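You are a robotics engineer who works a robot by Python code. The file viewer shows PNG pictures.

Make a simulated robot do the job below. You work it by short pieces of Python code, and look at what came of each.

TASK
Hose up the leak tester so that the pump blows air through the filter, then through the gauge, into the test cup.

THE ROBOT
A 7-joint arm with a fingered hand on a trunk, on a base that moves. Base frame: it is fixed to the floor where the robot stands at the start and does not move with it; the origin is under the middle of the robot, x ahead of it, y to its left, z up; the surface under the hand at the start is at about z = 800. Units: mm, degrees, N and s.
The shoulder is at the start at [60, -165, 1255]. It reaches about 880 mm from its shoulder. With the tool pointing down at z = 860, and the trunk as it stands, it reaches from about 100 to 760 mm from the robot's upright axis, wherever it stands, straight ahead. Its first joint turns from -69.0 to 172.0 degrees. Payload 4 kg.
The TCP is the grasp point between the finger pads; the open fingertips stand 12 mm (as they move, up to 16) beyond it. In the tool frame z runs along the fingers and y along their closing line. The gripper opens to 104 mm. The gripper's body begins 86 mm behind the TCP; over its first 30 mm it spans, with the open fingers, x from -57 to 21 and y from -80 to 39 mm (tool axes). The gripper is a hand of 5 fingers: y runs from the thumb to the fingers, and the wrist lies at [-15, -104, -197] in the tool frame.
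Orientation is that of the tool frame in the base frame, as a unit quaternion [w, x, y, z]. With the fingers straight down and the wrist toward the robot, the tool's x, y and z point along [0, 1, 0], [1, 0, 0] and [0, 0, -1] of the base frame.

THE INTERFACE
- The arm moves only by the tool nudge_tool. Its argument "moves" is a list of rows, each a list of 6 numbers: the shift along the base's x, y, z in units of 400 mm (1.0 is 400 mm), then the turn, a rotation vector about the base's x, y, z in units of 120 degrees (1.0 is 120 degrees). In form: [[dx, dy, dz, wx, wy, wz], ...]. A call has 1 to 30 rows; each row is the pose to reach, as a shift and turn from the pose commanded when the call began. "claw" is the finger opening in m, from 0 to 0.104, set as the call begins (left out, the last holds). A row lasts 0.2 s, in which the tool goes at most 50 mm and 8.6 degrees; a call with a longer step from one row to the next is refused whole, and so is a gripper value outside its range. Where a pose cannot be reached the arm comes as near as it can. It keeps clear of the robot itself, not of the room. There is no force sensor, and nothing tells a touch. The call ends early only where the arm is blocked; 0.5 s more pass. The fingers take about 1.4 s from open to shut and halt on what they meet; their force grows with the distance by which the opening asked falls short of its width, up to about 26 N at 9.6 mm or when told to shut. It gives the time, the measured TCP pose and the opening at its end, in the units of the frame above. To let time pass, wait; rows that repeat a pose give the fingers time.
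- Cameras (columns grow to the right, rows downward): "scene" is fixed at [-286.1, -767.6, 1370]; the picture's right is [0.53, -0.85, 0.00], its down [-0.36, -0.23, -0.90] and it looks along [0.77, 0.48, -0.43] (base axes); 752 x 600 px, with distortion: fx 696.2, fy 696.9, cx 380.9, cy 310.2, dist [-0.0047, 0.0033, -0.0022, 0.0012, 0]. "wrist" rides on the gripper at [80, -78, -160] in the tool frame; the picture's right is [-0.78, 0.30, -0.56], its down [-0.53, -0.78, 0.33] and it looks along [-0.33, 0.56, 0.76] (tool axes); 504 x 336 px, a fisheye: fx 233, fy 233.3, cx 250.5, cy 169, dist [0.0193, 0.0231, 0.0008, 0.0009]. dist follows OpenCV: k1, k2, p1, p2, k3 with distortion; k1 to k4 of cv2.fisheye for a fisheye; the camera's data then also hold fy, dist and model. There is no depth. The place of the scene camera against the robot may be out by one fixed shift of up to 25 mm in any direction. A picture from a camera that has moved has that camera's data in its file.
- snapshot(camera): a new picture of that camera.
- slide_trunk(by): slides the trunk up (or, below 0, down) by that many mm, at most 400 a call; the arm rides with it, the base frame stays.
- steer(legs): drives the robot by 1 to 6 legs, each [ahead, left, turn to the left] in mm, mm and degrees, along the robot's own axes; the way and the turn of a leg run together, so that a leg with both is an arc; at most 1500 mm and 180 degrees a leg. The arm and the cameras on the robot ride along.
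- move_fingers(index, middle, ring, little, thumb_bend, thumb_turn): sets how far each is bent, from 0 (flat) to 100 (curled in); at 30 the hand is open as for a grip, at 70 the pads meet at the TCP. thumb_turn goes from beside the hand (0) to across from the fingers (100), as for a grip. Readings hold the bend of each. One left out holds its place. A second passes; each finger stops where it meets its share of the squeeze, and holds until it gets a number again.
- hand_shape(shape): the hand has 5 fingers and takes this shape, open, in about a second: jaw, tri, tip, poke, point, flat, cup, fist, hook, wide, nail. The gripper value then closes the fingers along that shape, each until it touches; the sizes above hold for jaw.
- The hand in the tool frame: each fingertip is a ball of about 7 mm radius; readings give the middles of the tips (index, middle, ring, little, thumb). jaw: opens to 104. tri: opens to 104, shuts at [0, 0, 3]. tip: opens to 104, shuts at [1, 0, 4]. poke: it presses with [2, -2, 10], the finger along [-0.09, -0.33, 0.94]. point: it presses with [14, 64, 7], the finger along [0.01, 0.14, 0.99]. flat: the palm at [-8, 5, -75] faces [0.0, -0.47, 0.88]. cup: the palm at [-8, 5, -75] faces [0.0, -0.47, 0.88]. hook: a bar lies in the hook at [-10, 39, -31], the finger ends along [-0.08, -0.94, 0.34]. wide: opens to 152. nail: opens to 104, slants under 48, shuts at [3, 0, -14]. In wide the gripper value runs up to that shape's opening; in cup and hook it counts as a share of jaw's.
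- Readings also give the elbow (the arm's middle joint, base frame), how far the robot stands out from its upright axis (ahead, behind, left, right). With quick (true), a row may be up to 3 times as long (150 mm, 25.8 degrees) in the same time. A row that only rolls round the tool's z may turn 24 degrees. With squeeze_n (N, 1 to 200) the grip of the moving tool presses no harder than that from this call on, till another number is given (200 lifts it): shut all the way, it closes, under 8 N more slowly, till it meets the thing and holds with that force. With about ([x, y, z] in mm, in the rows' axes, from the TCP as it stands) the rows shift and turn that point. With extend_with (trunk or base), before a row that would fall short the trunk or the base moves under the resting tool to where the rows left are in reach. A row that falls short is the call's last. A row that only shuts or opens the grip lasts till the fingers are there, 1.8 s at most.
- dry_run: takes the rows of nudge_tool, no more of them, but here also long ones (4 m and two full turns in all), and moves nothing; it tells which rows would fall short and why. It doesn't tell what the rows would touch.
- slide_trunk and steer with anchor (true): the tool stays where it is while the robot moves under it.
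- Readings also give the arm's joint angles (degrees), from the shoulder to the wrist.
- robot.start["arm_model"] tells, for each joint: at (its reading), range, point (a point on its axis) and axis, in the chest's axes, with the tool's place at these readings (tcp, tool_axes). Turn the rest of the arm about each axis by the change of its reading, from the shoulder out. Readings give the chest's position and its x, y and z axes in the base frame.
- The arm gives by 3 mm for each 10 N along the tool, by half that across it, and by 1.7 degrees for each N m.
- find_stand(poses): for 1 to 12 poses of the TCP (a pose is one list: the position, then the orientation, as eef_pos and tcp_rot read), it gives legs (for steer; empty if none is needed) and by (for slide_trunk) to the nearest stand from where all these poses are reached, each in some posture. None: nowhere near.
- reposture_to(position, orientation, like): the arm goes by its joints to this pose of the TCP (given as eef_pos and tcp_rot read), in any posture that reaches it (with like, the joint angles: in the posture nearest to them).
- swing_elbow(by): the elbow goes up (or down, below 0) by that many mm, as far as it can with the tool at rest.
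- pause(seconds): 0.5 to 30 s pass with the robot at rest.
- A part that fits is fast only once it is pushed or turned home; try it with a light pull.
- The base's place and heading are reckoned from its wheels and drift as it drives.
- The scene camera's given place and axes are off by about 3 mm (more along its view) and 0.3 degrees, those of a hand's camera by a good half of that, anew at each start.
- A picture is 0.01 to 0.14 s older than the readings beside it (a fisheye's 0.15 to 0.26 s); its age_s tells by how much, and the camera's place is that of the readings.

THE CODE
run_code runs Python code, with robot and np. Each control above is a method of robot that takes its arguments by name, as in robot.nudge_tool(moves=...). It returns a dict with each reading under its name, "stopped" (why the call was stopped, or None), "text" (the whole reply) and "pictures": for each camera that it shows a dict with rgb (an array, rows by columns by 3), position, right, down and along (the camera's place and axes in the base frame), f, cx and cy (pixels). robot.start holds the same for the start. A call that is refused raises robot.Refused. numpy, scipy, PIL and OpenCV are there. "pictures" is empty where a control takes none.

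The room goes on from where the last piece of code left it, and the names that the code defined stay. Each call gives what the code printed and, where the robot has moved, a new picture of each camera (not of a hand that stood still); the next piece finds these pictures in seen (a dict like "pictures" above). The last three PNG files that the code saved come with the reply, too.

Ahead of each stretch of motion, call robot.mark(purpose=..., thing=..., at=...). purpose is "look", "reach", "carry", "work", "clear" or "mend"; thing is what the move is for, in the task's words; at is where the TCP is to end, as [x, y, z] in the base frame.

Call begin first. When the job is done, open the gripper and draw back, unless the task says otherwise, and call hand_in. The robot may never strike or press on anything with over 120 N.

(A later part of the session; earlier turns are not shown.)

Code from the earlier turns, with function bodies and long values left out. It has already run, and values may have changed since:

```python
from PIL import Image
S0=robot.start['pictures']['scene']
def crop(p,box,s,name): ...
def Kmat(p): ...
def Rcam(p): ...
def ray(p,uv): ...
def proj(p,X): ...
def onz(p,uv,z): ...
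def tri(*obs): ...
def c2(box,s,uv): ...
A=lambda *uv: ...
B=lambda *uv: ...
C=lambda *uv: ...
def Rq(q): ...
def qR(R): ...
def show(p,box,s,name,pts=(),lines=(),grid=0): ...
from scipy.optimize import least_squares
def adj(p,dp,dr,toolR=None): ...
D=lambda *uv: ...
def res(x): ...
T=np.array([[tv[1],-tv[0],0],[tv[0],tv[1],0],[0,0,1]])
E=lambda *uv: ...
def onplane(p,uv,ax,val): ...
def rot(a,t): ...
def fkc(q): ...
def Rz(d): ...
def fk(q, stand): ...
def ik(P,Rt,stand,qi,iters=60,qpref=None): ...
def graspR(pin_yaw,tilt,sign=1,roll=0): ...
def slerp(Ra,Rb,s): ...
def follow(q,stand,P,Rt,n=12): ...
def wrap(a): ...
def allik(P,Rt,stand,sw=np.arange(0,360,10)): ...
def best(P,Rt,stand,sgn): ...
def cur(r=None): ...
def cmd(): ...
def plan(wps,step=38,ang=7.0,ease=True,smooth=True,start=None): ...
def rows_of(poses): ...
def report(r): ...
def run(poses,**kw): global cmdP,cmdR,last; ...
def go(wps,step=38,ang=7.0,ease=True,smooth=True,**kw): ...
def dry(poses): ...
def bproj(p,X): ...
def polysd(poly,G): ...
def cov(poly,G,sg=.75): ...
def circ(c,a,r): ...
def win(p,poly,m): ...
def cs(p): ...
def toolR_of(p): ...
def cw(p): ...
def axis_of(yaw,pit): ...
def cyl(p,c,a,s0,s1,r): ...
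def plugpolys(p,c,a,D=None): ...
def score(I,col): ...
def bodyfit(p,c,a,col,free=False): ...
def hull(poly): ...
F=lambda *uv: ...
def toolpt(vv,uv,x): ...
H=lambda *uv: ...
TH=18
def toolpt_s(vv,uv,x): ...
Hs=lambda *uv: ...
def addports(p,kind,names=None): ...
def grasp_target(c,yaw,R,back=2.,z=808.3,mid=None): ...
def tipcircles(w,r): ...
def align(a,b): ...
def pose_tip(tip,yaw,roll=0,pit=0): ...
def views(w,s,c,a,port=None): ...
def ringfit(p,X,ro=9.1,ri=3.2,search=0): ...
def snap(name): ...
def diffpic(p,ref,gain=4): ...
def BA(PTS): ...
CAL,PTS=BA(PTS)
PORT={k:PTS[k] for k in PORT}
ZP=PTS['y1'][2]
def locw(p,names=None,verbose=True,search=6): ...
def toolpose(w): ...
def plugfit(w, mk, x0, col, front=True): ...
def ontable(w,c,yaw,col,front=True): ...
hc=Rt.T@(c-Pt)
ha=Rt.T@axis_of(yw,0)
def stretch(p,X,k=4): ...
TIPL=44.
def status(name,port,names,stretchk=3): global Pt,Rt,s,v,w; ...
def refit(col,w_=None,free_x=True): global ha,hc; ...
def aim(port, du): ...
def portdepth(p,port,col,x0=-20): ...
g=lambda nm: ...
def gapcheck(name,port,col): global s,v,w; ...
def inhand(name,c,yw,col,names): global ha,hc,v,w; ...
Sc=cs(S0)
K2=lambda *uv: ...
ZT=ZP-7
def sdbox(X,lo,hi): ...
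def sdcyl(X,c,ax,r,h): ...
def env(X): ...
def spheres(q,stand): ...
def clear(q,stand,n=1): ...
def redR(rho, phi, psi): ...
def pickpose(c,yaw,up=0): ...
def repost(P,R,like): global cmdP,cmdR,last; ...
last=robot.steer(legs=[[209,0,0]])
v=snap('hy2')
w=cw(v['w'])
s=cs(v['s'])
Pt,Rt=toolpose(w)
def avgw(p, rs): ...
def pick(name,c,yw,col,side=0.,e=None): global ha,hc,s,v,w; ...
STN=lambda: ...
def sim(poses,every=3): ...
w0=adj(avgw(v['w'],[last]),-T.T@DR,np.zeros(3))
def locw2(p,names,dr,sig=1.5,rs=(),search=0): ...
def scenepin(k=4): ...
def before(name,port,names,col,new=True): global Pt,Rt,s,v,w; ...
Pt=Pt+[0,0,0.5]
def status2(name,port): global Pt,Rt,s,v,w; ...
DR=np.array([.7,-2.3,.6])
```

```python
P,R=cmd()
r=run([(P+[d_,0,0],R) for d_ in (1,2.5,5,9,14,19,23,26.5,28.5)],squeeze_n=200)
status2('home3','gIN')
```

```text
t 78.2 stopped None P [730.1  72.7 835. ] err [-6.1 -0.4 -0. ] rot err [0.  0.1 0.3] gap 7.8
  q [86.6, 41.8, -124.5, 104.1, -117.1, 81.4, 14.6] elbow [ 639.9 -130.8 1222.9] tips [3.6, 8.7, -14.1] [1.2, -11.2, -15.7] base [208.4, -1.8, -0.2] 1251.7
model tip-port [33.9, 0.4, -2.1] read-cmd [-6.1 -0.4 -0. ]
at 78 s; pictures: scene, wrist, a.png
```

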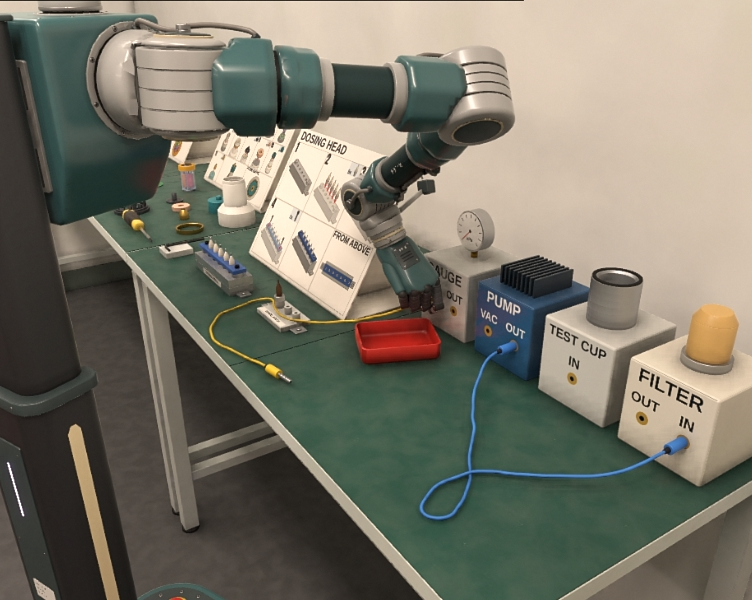

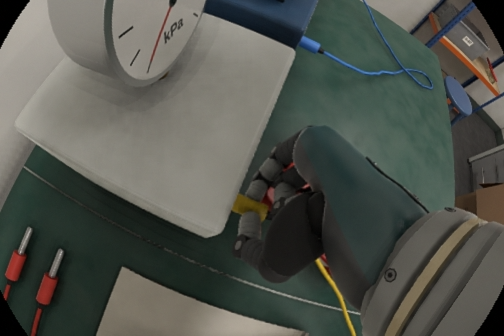

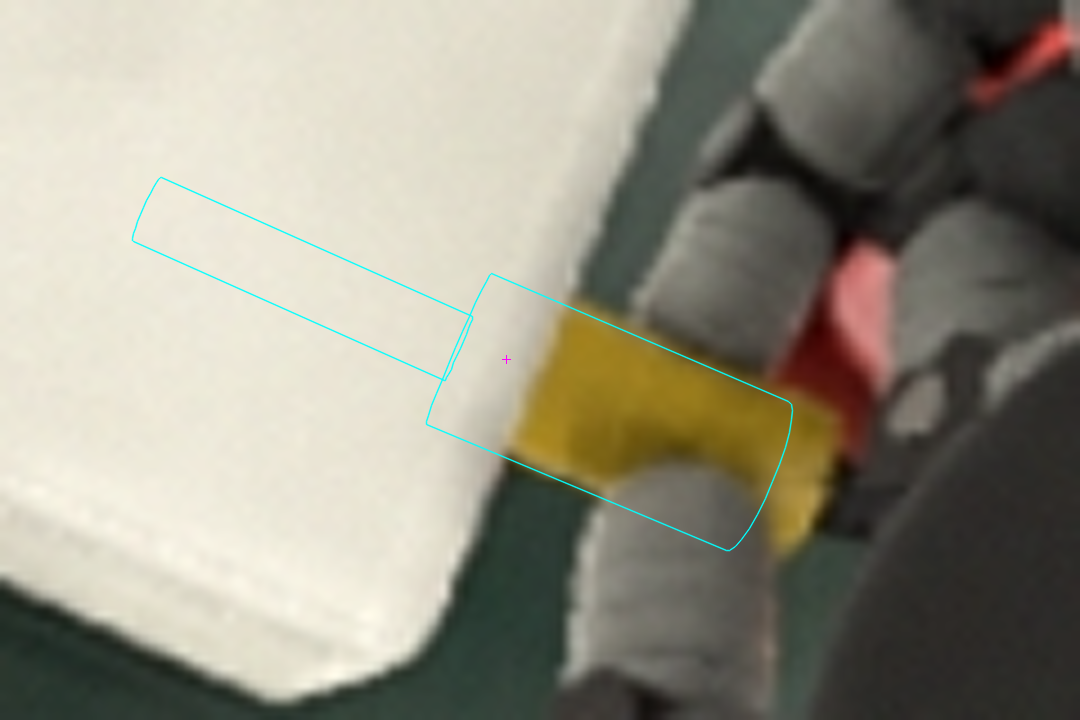

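```python
P,R=cmd()
r=run([(P+[1.5,0,0],R)])
c,yw=ontable(s,PTS['y1'],-80,'y',front=False); print(c,yw)
c=T@onz(s,bodyfit(s,c,axis_of(yw,0),'y'),ZP); print(c)
def release(mark_thing):
    P,R=cmd(); robot.mark(purpose="clear",thing=mark_thing,at=list(T.T@(P+[-18,0,25])))
    run([(P+[-4,0,0],R),(P+[-7,0,0],R),(P+[-7.5,0,0],R),(P+[-8,0,0],R)],claw=0.026,squeeze_n=5)
release("yellow hose plug")
P,R=cmd(); Pg,Rg=pickpose(c+DR*[1,1,0],yw,20)
robot.mark(purpose="reach",thing="second yellow hose plug",at=list(T.T@(Pg-[0,0,20])))
pl=plan([(P+[-8,-3,22],R),((640,55,890),graspR(-18,TH,1,6)),((490,55,865),graspR(-66,TH)),(Pg,Rg)],step=36)
sim(pl,3); r=run(pl)
v=snap('hy1'); w=avgw(v['w'],[last]); s=cs(v['s'])
print('gIN depth',portdepth(s,'gIN','y',-14))
c,yw=ontable(w,c+DR*[1,1,0],yw,'y'); print(c,yw)
show(w,(180,160,290,270),9,'a.png',lines=[hull(z) for z in plugpolys(w,c,axis_of(yw,0))])
show(s,(390,270,470,335),11,'b.png',lines=[hull(plugpolys(s,PORT['gIN']+[-14.5,0,0],np.array([1.,0,0]))[0])])
```

```text
t 78.5 stopped None P [730.3  72.7 834.9] err [-7.3 -0.4 -0.1] rot err [0.  0.1 0.3] gap 7.6
  q [86.5, 41.8, -124.5, 103.9, -117.1, 81.3, 14.5] elbow [ 639.9 -130.8 1222.9] tips [3.6, 8.7, -14.1] [0.2, -12.1, -16.0] base [208.5, -1.9, -0.2] 1250.2
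[431.2  70.6 808.6] -79.84939400562018
[431.4  68.5 808.6]
t 79.8 stopped None P [730.1  70.6 834.5] err [ 0.5 -2.4 -0.5] rot err [-0.1 -0.   0.1] gap 28.2
  q [86.5, 41.9, -124.5, 104.8, -117.5, 81.8, 15.3] elbow [ 642.5 -126.7 1225.8] tips [1.8, 19.9, -14.1] [2.3, -22.6, -14.5] base [208.5, -2.1, -0.2] 1251.3
0 [724.  71. 854.] [  88.   44. -124.  107. -117.   83.   14.] 0.0 [(14, 'gauge', 'iDIP'), (26, 'tray', 'iDIP')]
3 [638.  55. 890.] [  89.   41. -121.  116. -102.   97.   38.] 0.0 [(62, 'sign', 'tIP'), (68, 'tray', 'iDIP')]
6 [572.  55. 885.] [  84.   39. -117.  117.  -90.   97.   60.] 0.0 [(66, 'tray', 'tIP'), (90, 'sign', 'tIP')]
9 [510.  55. 871.] [  78.   39. -114.  117.  -82.   91.   78.] 0.0 [(59, 'tray', 'tIP'), (88, 'spare', 'lPIP')]
12 [440.  67. 823.] [  69.   38. -115.  116.  -83.   79.   95.] 0.0 [(55, 'spare', 'cuff1'), (85, 'tray', 'tIP')]
13 [431.  69. 813.] [  68.   37. -115.  116.  -84.   77.   96.] 0.0 [(49, 'spare', 'cuff1'), (93, 'tray', 'tIP')]
t 83.1 stopped None P [430.3  68.1 814.5] err [-0.3 -1.3  1.4] rot err [ 0.1 -0.2  0.1] gap 26.9
  q [67.8, 36.9, -114.8, 116.4, -84.3, 76.7, 97.9] elbow [ 628.9 -105.1 1137.7] tips [2.0, 21.4, -13.7] [2.2, -20.9, -15.2] base [208.4, -1.9, -0.2] 1251.5
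gIN depth [31.6  0.1  0.6]
[431.   64.7 808.6] -77.02955444064469
at 83 s; pictures: scene, wrist, a.png, b.png
```

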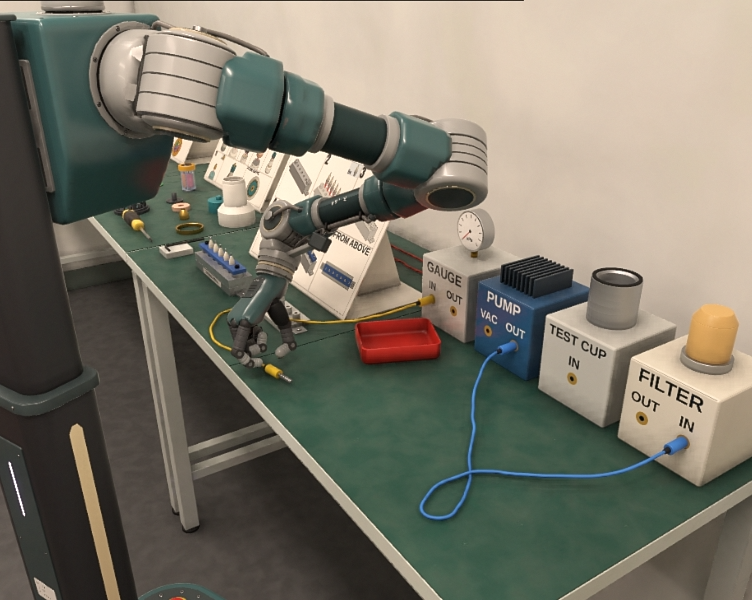

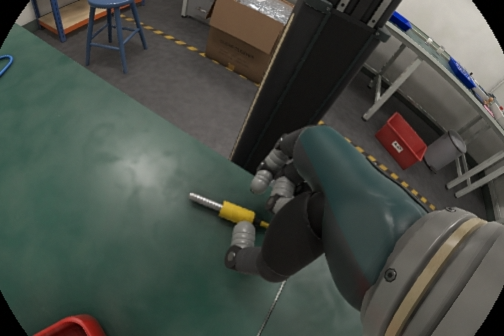

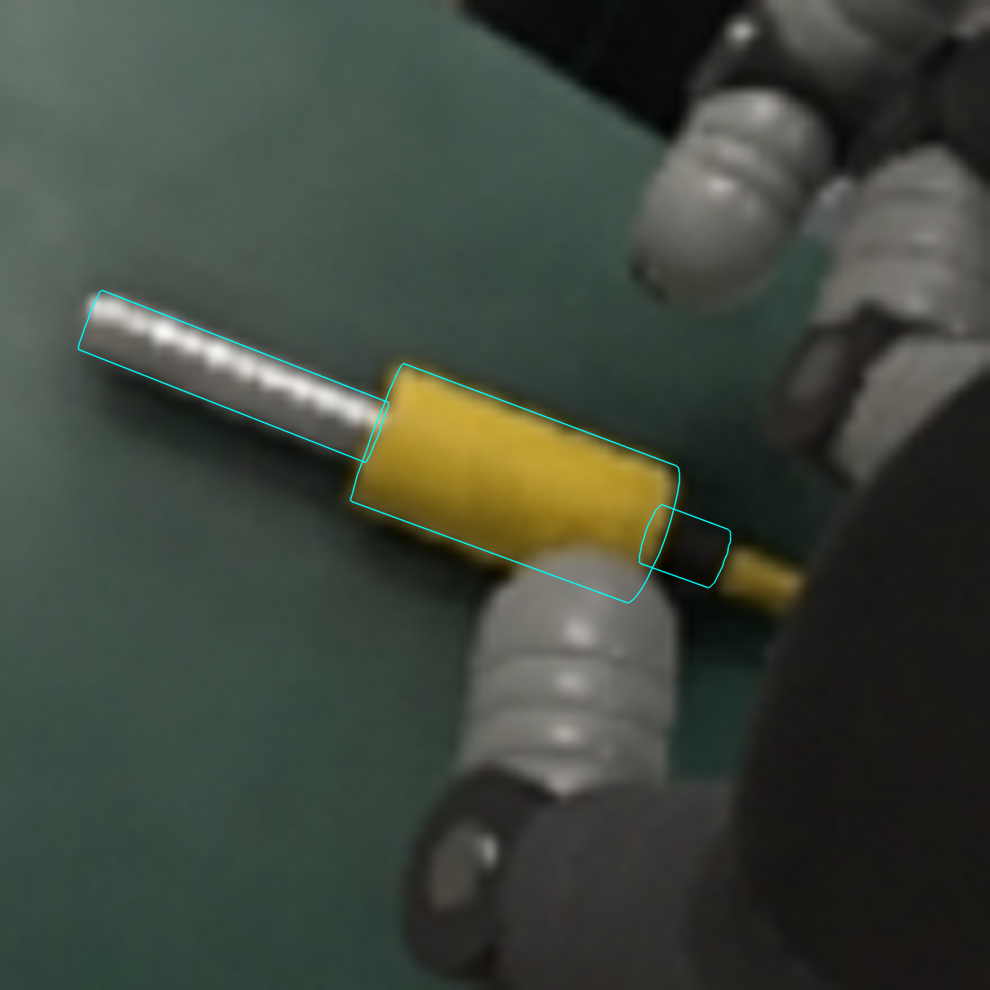

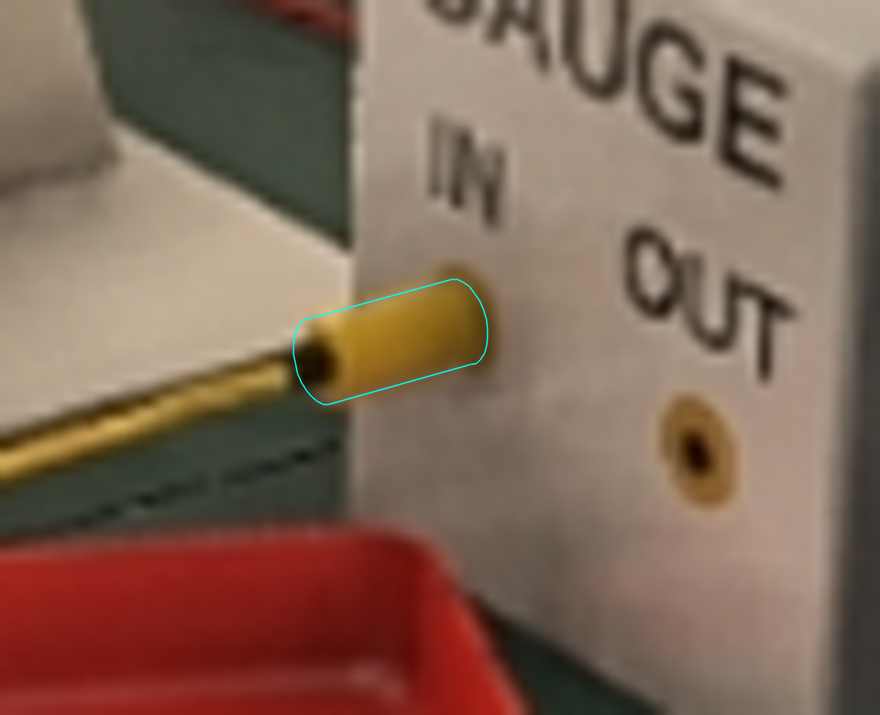

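```python
pick('cy1',c,yw,'y',side=0.5)
hp=[(269,364),(240,343),(215,324),(198,314),(185,302),(188,296),(200,294),(215,302),(240,319),(265,339),(293,356)]
X_=np.array([T@onz(Sc,uv,ZT+2) for uv in hp]); print('hose length',np.linalg.norm(np.diff(X_,axis=0),axis=1).sum())
P,R=cmd(); Pg,Rg=pose_tip(PORT['fOUT']+DR+[-13,0,-.5],0,-3)
pl=[(P+[0,0,h],R) for h in (6,14)]+plan([pose_tip((445,-25,868),-75),pose_tip((510,-190,935),-55),pose_tip((630,-325,925),-25),pose_tip((705,-368,870),-5,-2),(Pg,Rg)],step=32,ang=7,start=(P+[0,0,14],R))
sim(pl+[pose_tip(PORT['fOUT']+[34,0,0],0,-3)],3); dry(pl)
```

```text
t 84.1 stopped None P [428.8  69.  795.3] err [-1.6 -0.2  2.5] rot err [0.2 0.3 0. ] gap 25.8
  q [65.8, 34.8, -115.9, 113.2, -86.0, 76.5, 95.0] elbow [ 626.4  -92.4 1126.4] tips [2.3, 19.7, -14.1] [2.2, -20.9, -15.2] base [208.4, -1.9, -0.2] 1251.5
t 85.6 stopped None P [428.8  68.8 795.1] err [-1.6 -0.4  2.3] rot err [ 0.1  0.2 -0.1] gap 9.8
  q [65.8, 34.9, -115.9, 113.2, -86.0, 76.5, 95.0] elbow [ 623.2  -94.4 1125.3] tips [3.8, 10.9, -14.0] [3.2, -13.5, -15.1] base [208.4, -1.9, -0.2] 1251.5
plug [430.4  64.3 808.6] -74.7 tool [428.8  68.8 794.4] in hand [  8.9  -0.5 -12. ] [0.951, -0.042, 0.306]
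hose length 687.4044673081162
0 [430.  69. 799.] [  66.   36. -116.  114.  -86.   77.   94.] 0.0 [(40, 'spare', 'cuff1'), (92, 'tray', 'tprox')]
3 [431.  36. 843.] [  71.   44. -116.  123.  -85.   79.   96.] 0.0 [(87, 'tray', 'tIP'), (91, 'spare', 'cuff1')]
6 [444. -44. 891.] [  78.   59. -120.  135.  -88.   87.   86.] 0.0 [(104, 'tray', 'tIP'), (173, 'strut', 'wrist')]
9 [ 473. -129.  919.] [  85.   79. -124.  140.  -96.   99.   65.] 0.0 [(154, 'tray', 'tIP'), (208, 'strut', 'wrist')]
12 [ 515. -213.  919.] [  87.   96. -124.  137. -115.  106.   33.] 0.0 [(191, 'pump', 'tIP'), (191, 'cupbox', 'tIP')]
15 [ 572. -289.  913.] [  85.  106. -120.  129. -131.   99.    2.] 0.0 [(144, 'cupbox', 'tIP'), (156, 'cup', 'cam')]
18 [ 632. -349.  877.] [  82.  106. -122.  116. -143.   80.  -16.] 0.0 [(96, 'cupbox', 'tIP'), (100, 'cup', 'cam')]
21 [ 683. -374.  838.] [  80.   98. -127.  103. -148.   66.  -21.] 0.0 [(51, 'cup', 'cam'), (55, 'filtbox', 'tIP')]
22 [ 729. -372.  837.] [  81.   92. -126.   95. -143.   65.  -24.] 0.0 [(10, 'filtbox', 'iDIP'), (12, 'cupbox', 'tIP')]
every row is in reach
fingertips at the last pose, as now bent (base frame): [[460.0, -633.0, 853.0], [446.0, -607.0, 884.0], [432.0, -597.0, 887.0], [421.0, -590.0, 889.0], [470.0, -610.0, 852.0]]
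at 86 s; pictures: scene, wrist, c.png, b.png
```

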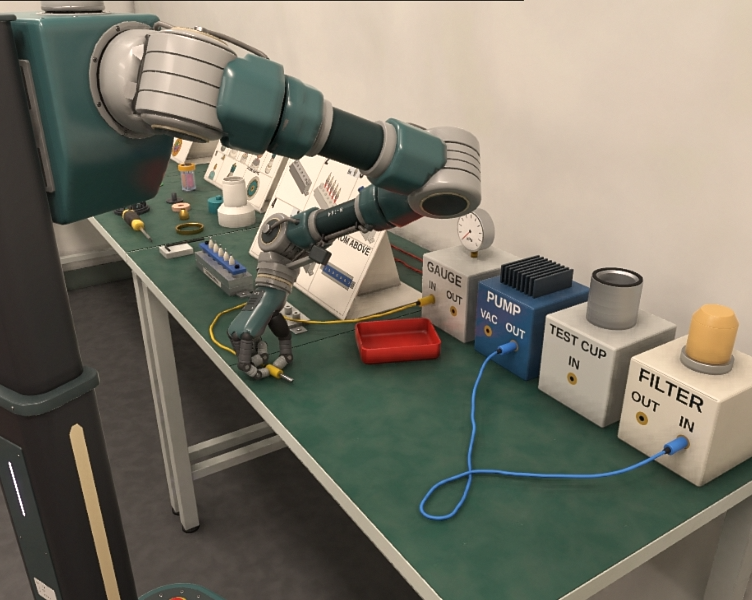

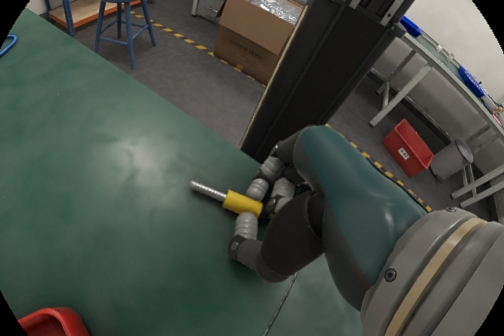

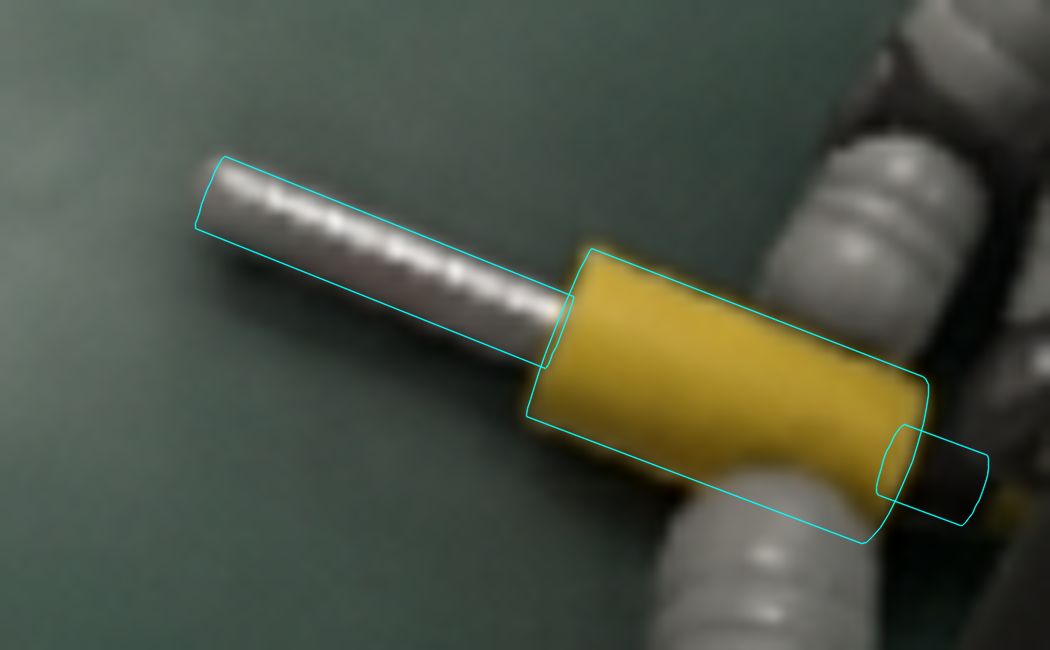

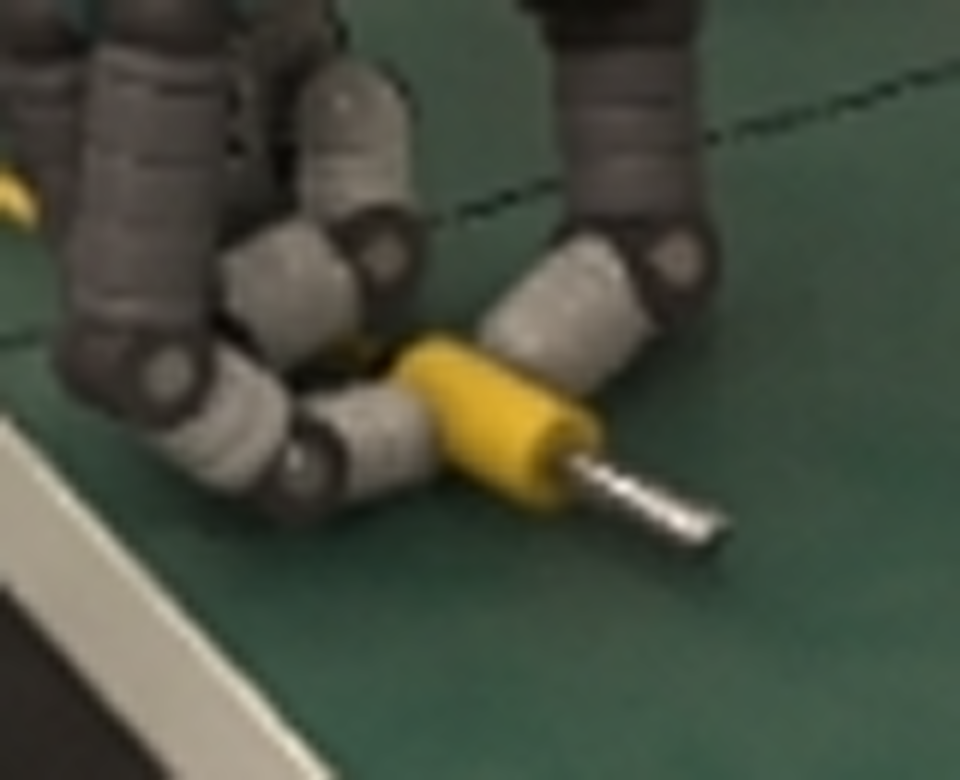

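```python
robot.mark(purpose="carry",thing="yellow hose plug to filter OUT",at=list(T.T@Pg))
pl=[(P+[0,0,h],R) for h in (6,14)]+plan([pose_tip((452,-25,866),-74),pose_tip((550,-175,930),-56),pose_tip((605,-255,935),-42)],step=30,ang=7,start=(P+[0,0,14],R))
r=run(pl)
v=snap('mid4'); w=avgw(v['w'],[last]); s=cs(v['s']); Pt,Rt=toolpose(w)
views(adj(w,-T.T@DR,np.zeros(3)),s,Pt-DR+Rt@hc,Rt@ha)
show(s,(195,260,470,420),4,'c.png')
```

```text
t 90.0 stopped None P [ 567.9 -222.3  920.1] err [-0.6  0.3 -0.8] rot err [ 0.1  0.1 -0.1] gap 8.2
  q [89.2, 93.1, -121.1, 130.4, -112.8, 106.8, 27.1] elbow [ 455.5 -347.8 1240.8] tips [3.0, 11.3, -12.8] [2.5, -13.0, -16.0] base [208.4, -1.9, -0.2] 1252.3
a.png box 157 147 9
b.png box 440 317 11
at 90 s; pictures: scene, wrist, a.png, b.png, c.png
```

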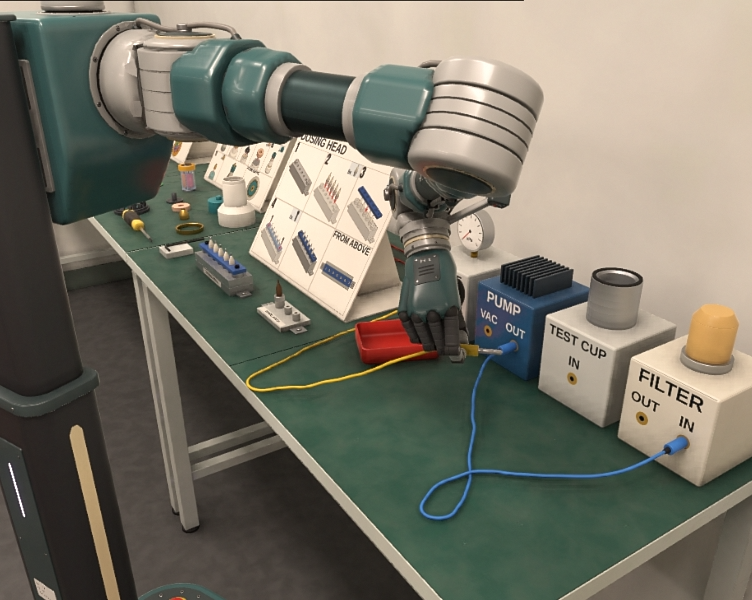

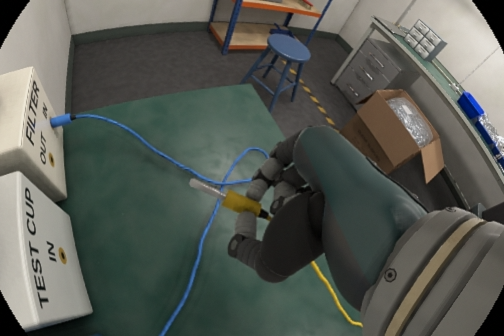

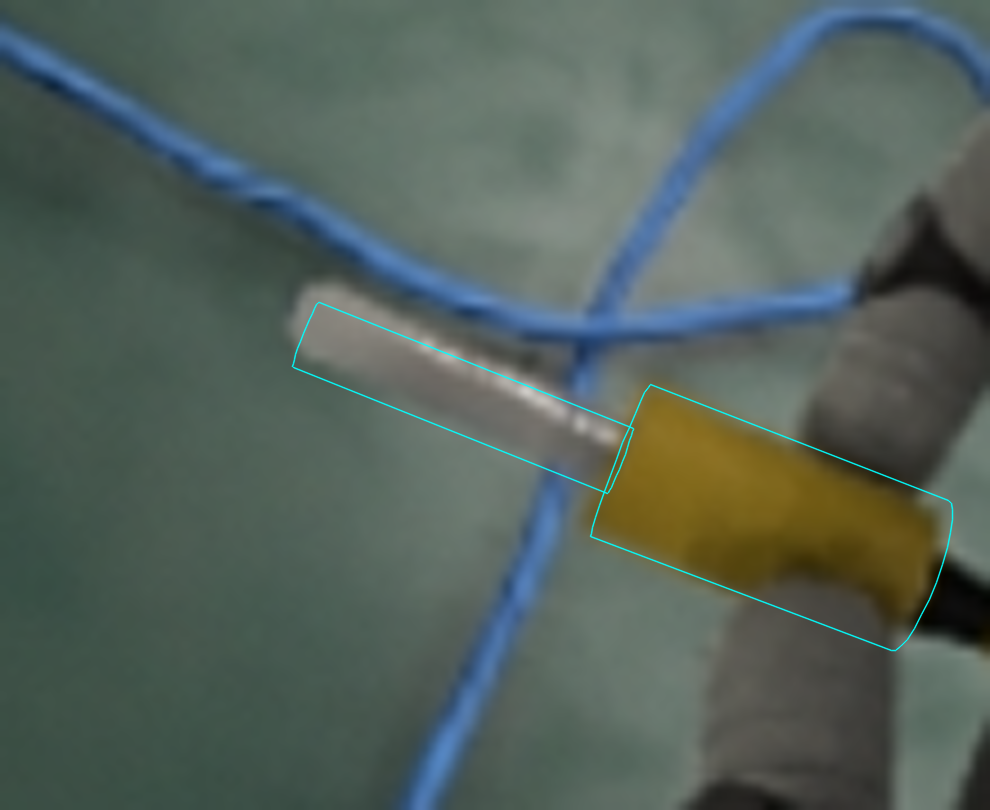

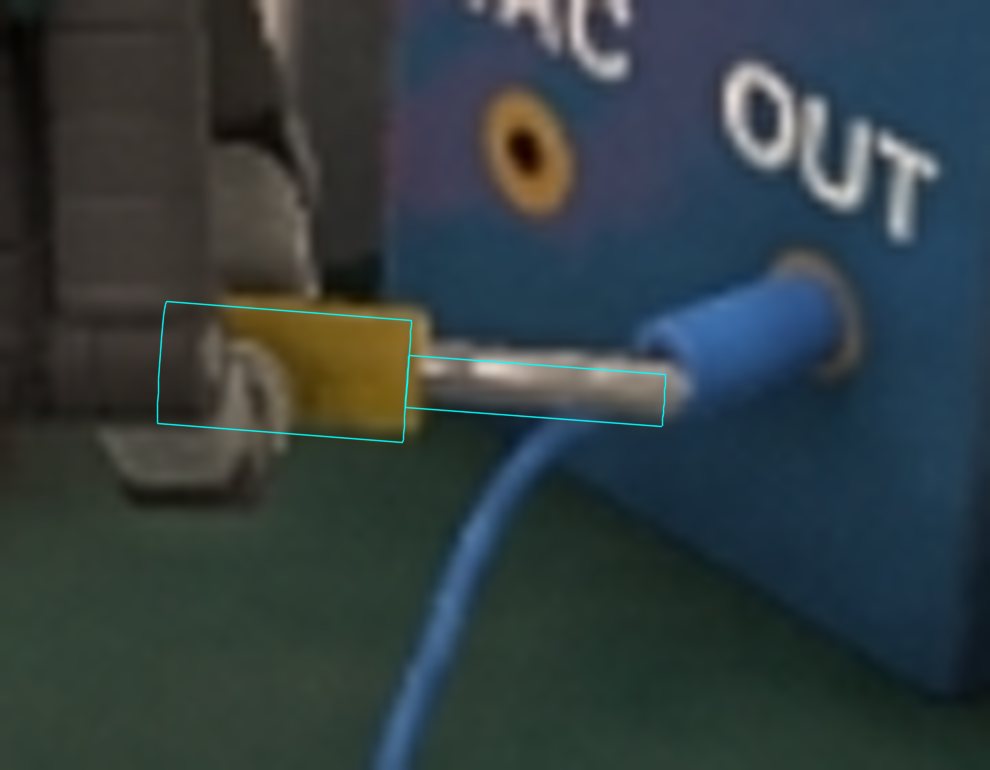

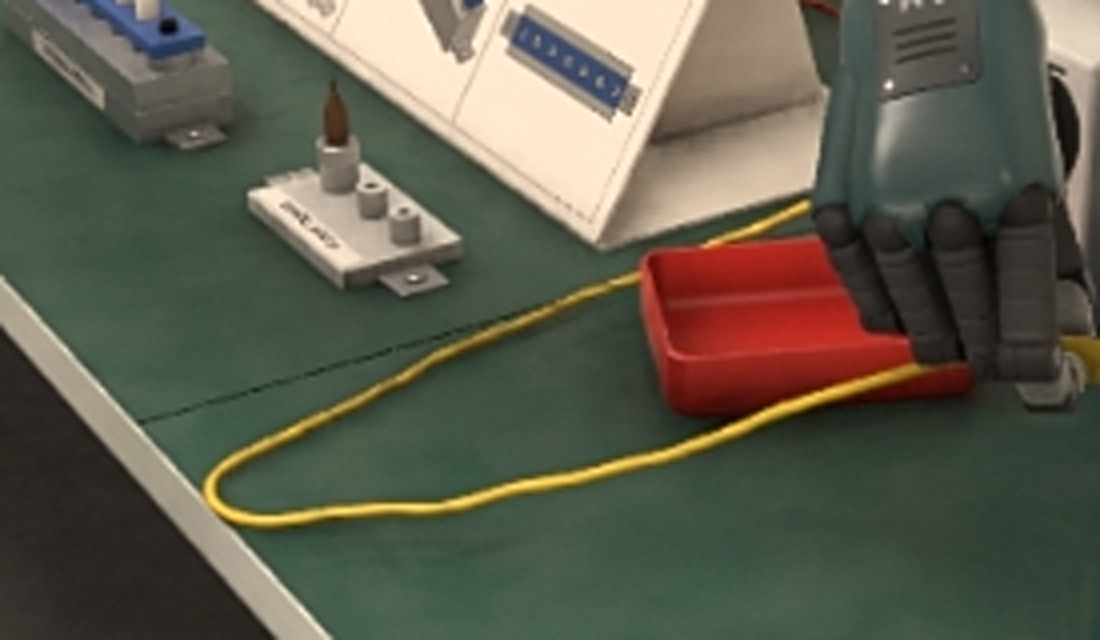

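```python
w=locw2(v['w'],['tIN','fOUT'],DR,rs=[last]); Pt,Rt=toolpose(w); refit('y')
def twoview(p_s,tip_uv,front_uv):
    # slide point and body front along the wrist rays till they meet the scene rays
    global hc,ha
    out=[]
    for sft,uv in ((TIPL,tip_uv),(14.,front_uv)):
        X=Pt+Rt@(hc+ha*sft); X2,e=tri((w,bproj(w,X)),(p_s,uv)); o,d=ray(w,bproj(w,X)); X3=T@(o+d*((X2-o)@d)); print('shift',X3-X,'miss',e); out.append(X3)
    return out
Q=lambda *uv:c2((440,317),11,uv)
o_=twoview(s,Q(690,388),Q(426,371))
views(w,s,Pt+Rt@hc,Rt@ha)
```

```text
loc ['tIN', 'fOUT'] [-0.26, -0.65, 0.46, -0.11, -0.02, 0.04] 1.3
refit [0.61, -0.4, 4.01] [  9.5  -1.  -11.8] [0.952, 0.028, 0.306]
shift [0.5 1.  2.4] miss [0.5 0.5]
shift [0.5 0.4 1.4] miss [0.4 0.4]
a.png box 157 146 9
b.png box 441 317 11
at 90 s; pictures: c.png, a.png, b.png
```

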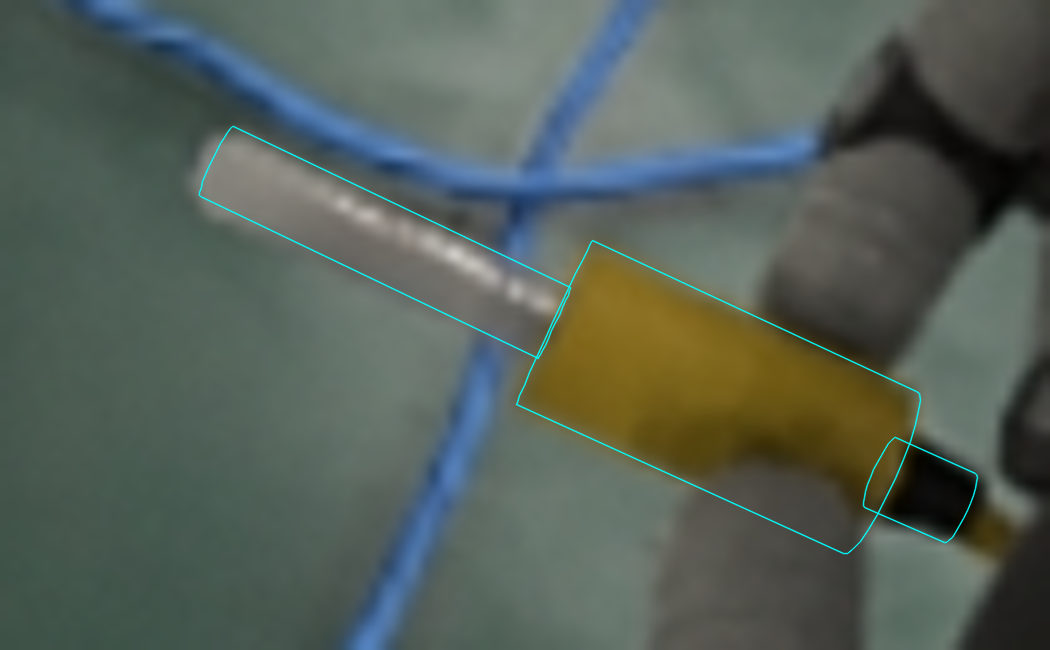

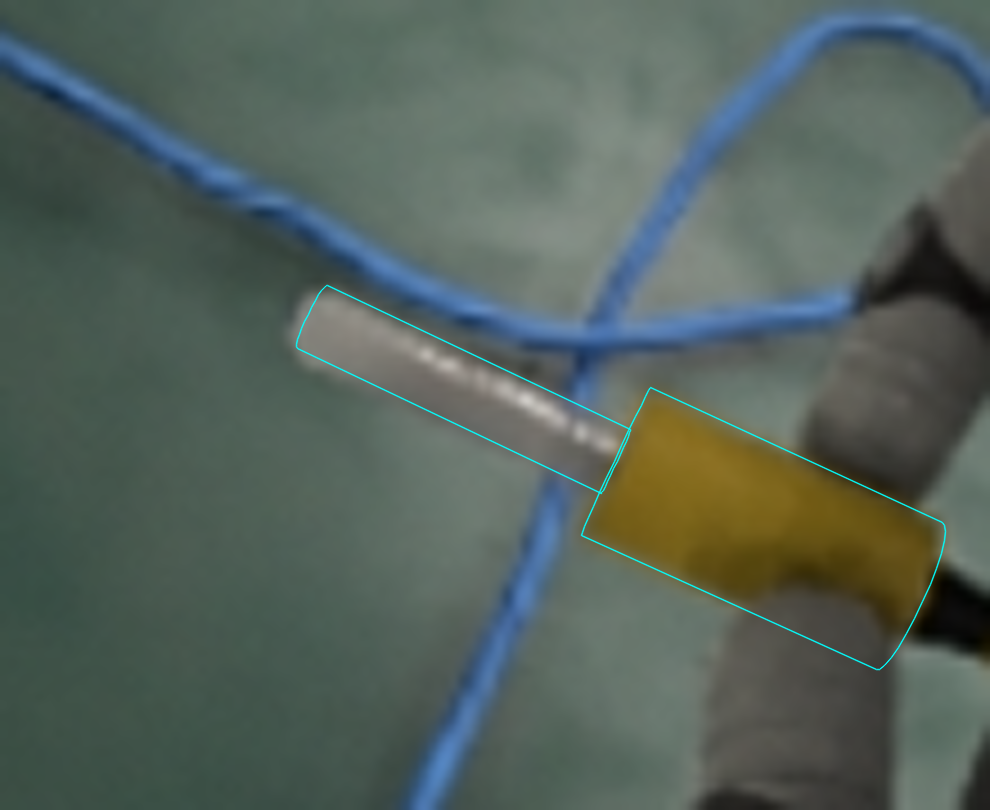

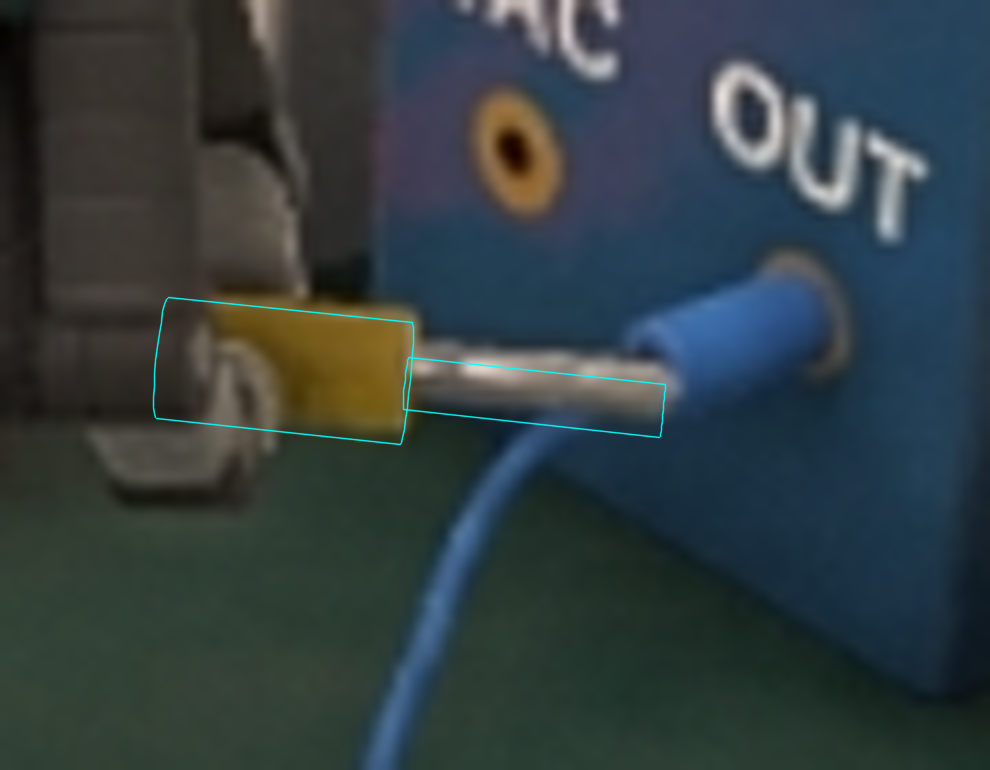

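```python
Qw=lambda *uv:c2((157,146),9,uv)
def set2(wt,st_,wf,sf):
    global hc,ha
    out=[]
    for a_,b_ in ((wt,st_),(wf,sf)):
        X2,e=tri((w,a_),(s,b_)); o,d=ray(w,a_); out.append(T@(o+d*((X2-o)@d))); print(out[-1],e)
    a=out[0]-out[1]; print('len',np.linalg.norm(a)); a/=np.linalg.norm(a)
    ha=Rt.T@a; hc=Rt.T@(out[1]-14*a-Pt); print(hc,ha.round(3).tolist())
set2(Qw(297,322),Q(690,388),Qw(618,462),Q(426,371))
ha=np.array([.956,.002,.293]); ha/=np.linalg.norm(ha)
Pg,Rg=pose_tip(PORT['fOUT']+DR+[-14,0,0],0,-3)
pl=plan([pose_tip((660,-325,915),-22),pose_tip((708,-366,868),-5,-2),(Pg,Rg)],step=28,ang=6.5)
r=run(pl)
before('at4','fOUT',['fOUT','tIN'],'y')
```

```text
[ 603.4 -254.1  936. ] [0.5 0.5]
[ 581.8 -233.6  935.4] [0.5 0.5]
len 29.790760321736016
[  9.7  -1.  -13. ] [0.957, -0.018, 0.29]
t 92.3 stopped None P [ 681.7 -375.8  837.8] err [ 0.5 -1.2  0.8] rot err [-0.1  0.1  0. ] gap 8.3
  q [74.7, 99.6, -122.3, 105.1, -149.1, 66.0, -22.0] elbow [ 417.2 -362.4 1251.5] tips [3.0, 11.3, -12.8] [3.8, -13.5, -15.6] base [208.4, -1.9, -0.2] 1251.3
loc ['fOUT'] [0.08, 0.25, -0.02, 0.01, -0.0, 0.01] 0.0
refit [0.61, -0.48, 2.09] [ 10.3  -1.4 -12.8] [0.956, 0.038, 0.293]
tip-port [-12.56, -2.56, 0.49] yaw,pitch [-2.08, 0.08] true-cmd [ 0.1  0.8 -0.1] true-read [-0.4  2.  -0.9]
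a.png box 157 145 9
b.png box 581 391 11
at 92 s; pictures: scene, wrist, c.png, a.png, b.png
```

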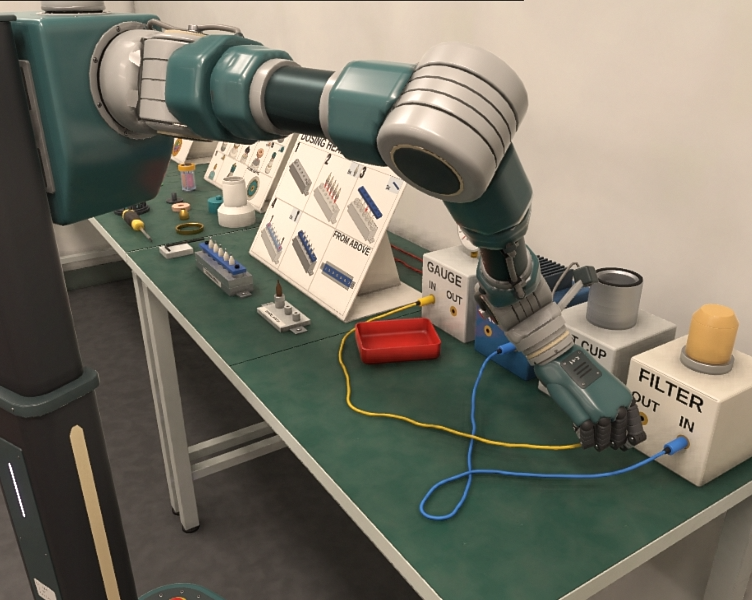

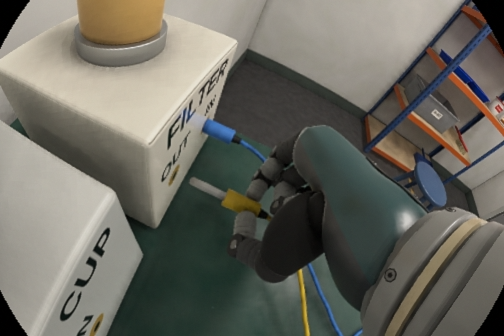

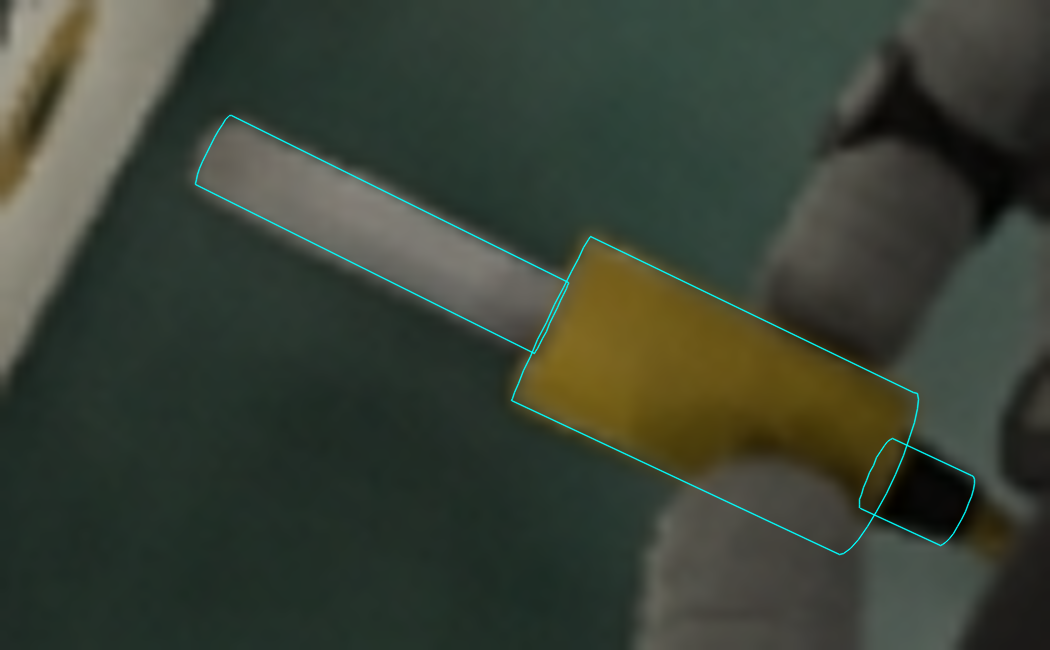

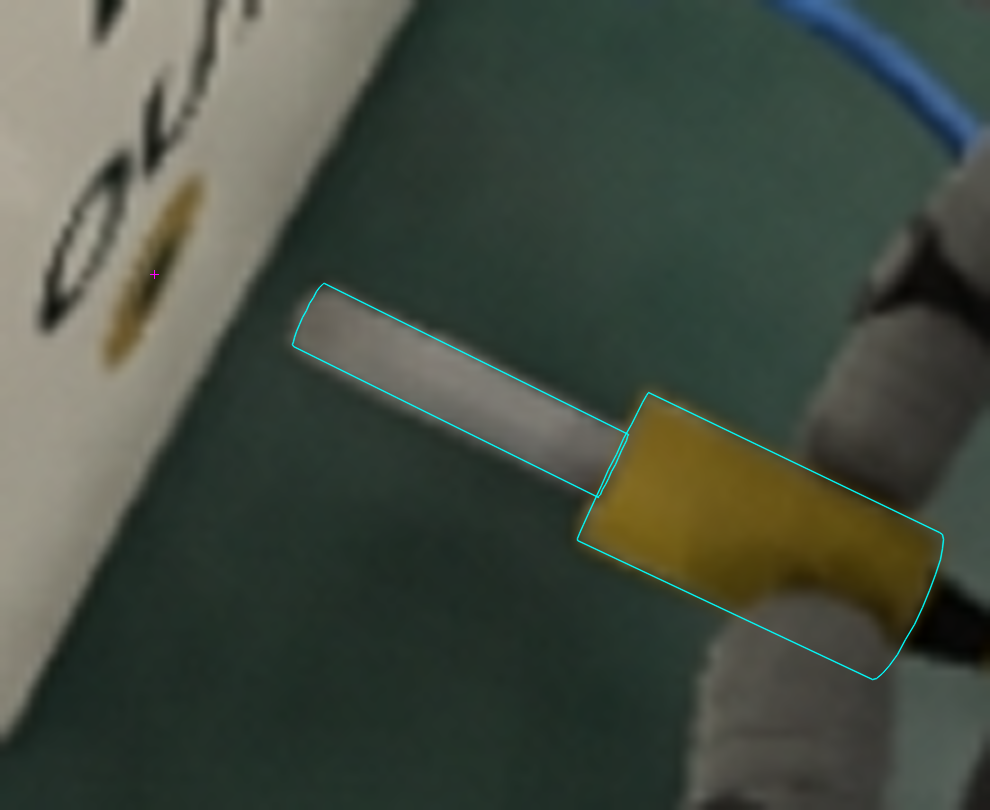

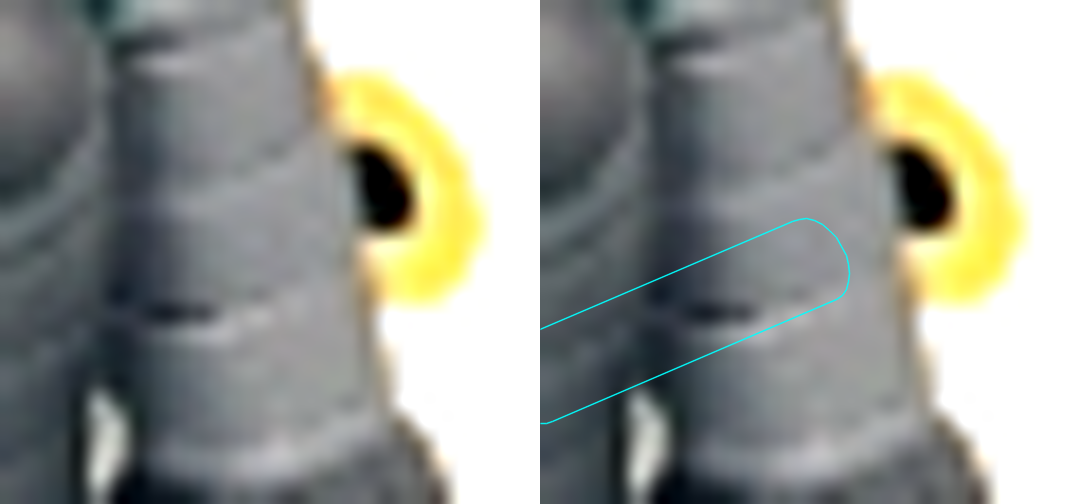

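```python
robot.mark(purpose="work",thing="yellow hose plug into filter OUT",at=list(T.T@aim('fOUT',33)[0]))
r=run([aim('fOUT',d_) for d_ in (-8,-5.5,-4.5)])
before('at4b','fOUT',['fOUT'],'y')
```

```text
t 93.4 stopped None P [ 688.1 -374.   836. ] err [-1.3 -0.1 -0.6] rot err [-0.1  0.1  0.2] gap 8.6
  q [74.4, 99.2, -122.0, 104.2, -149.9, 64.3, -23.3] elbow [ 420.5 -363.6 1250.8] tips [2.3, 10.2, -13.7] [3.9, -14.4, -14.3] base [208.4, -1.9, -0.2] 1251.3
loc ['fOUT'] [1.43, -1.19, 0.14, -0.03, -0.03, 0.04] 0.8
refit [0.19, -0.16, 0.75] [ 10.5  -1.6 -12.7] [0.955, 0.051, 0.293]
tip-port [-4.88, -0.44, -0.78] yaw,pitch [-0.55, 0.12] true-cmd [-0.4  0.6 -1. ] true-read [ 0.9  0.8 -0.4]
a.png box 157 145 9
b.png box 584 389 11
at 93 s; pictures: scene, wrist, c.png, a.png, b.png
```

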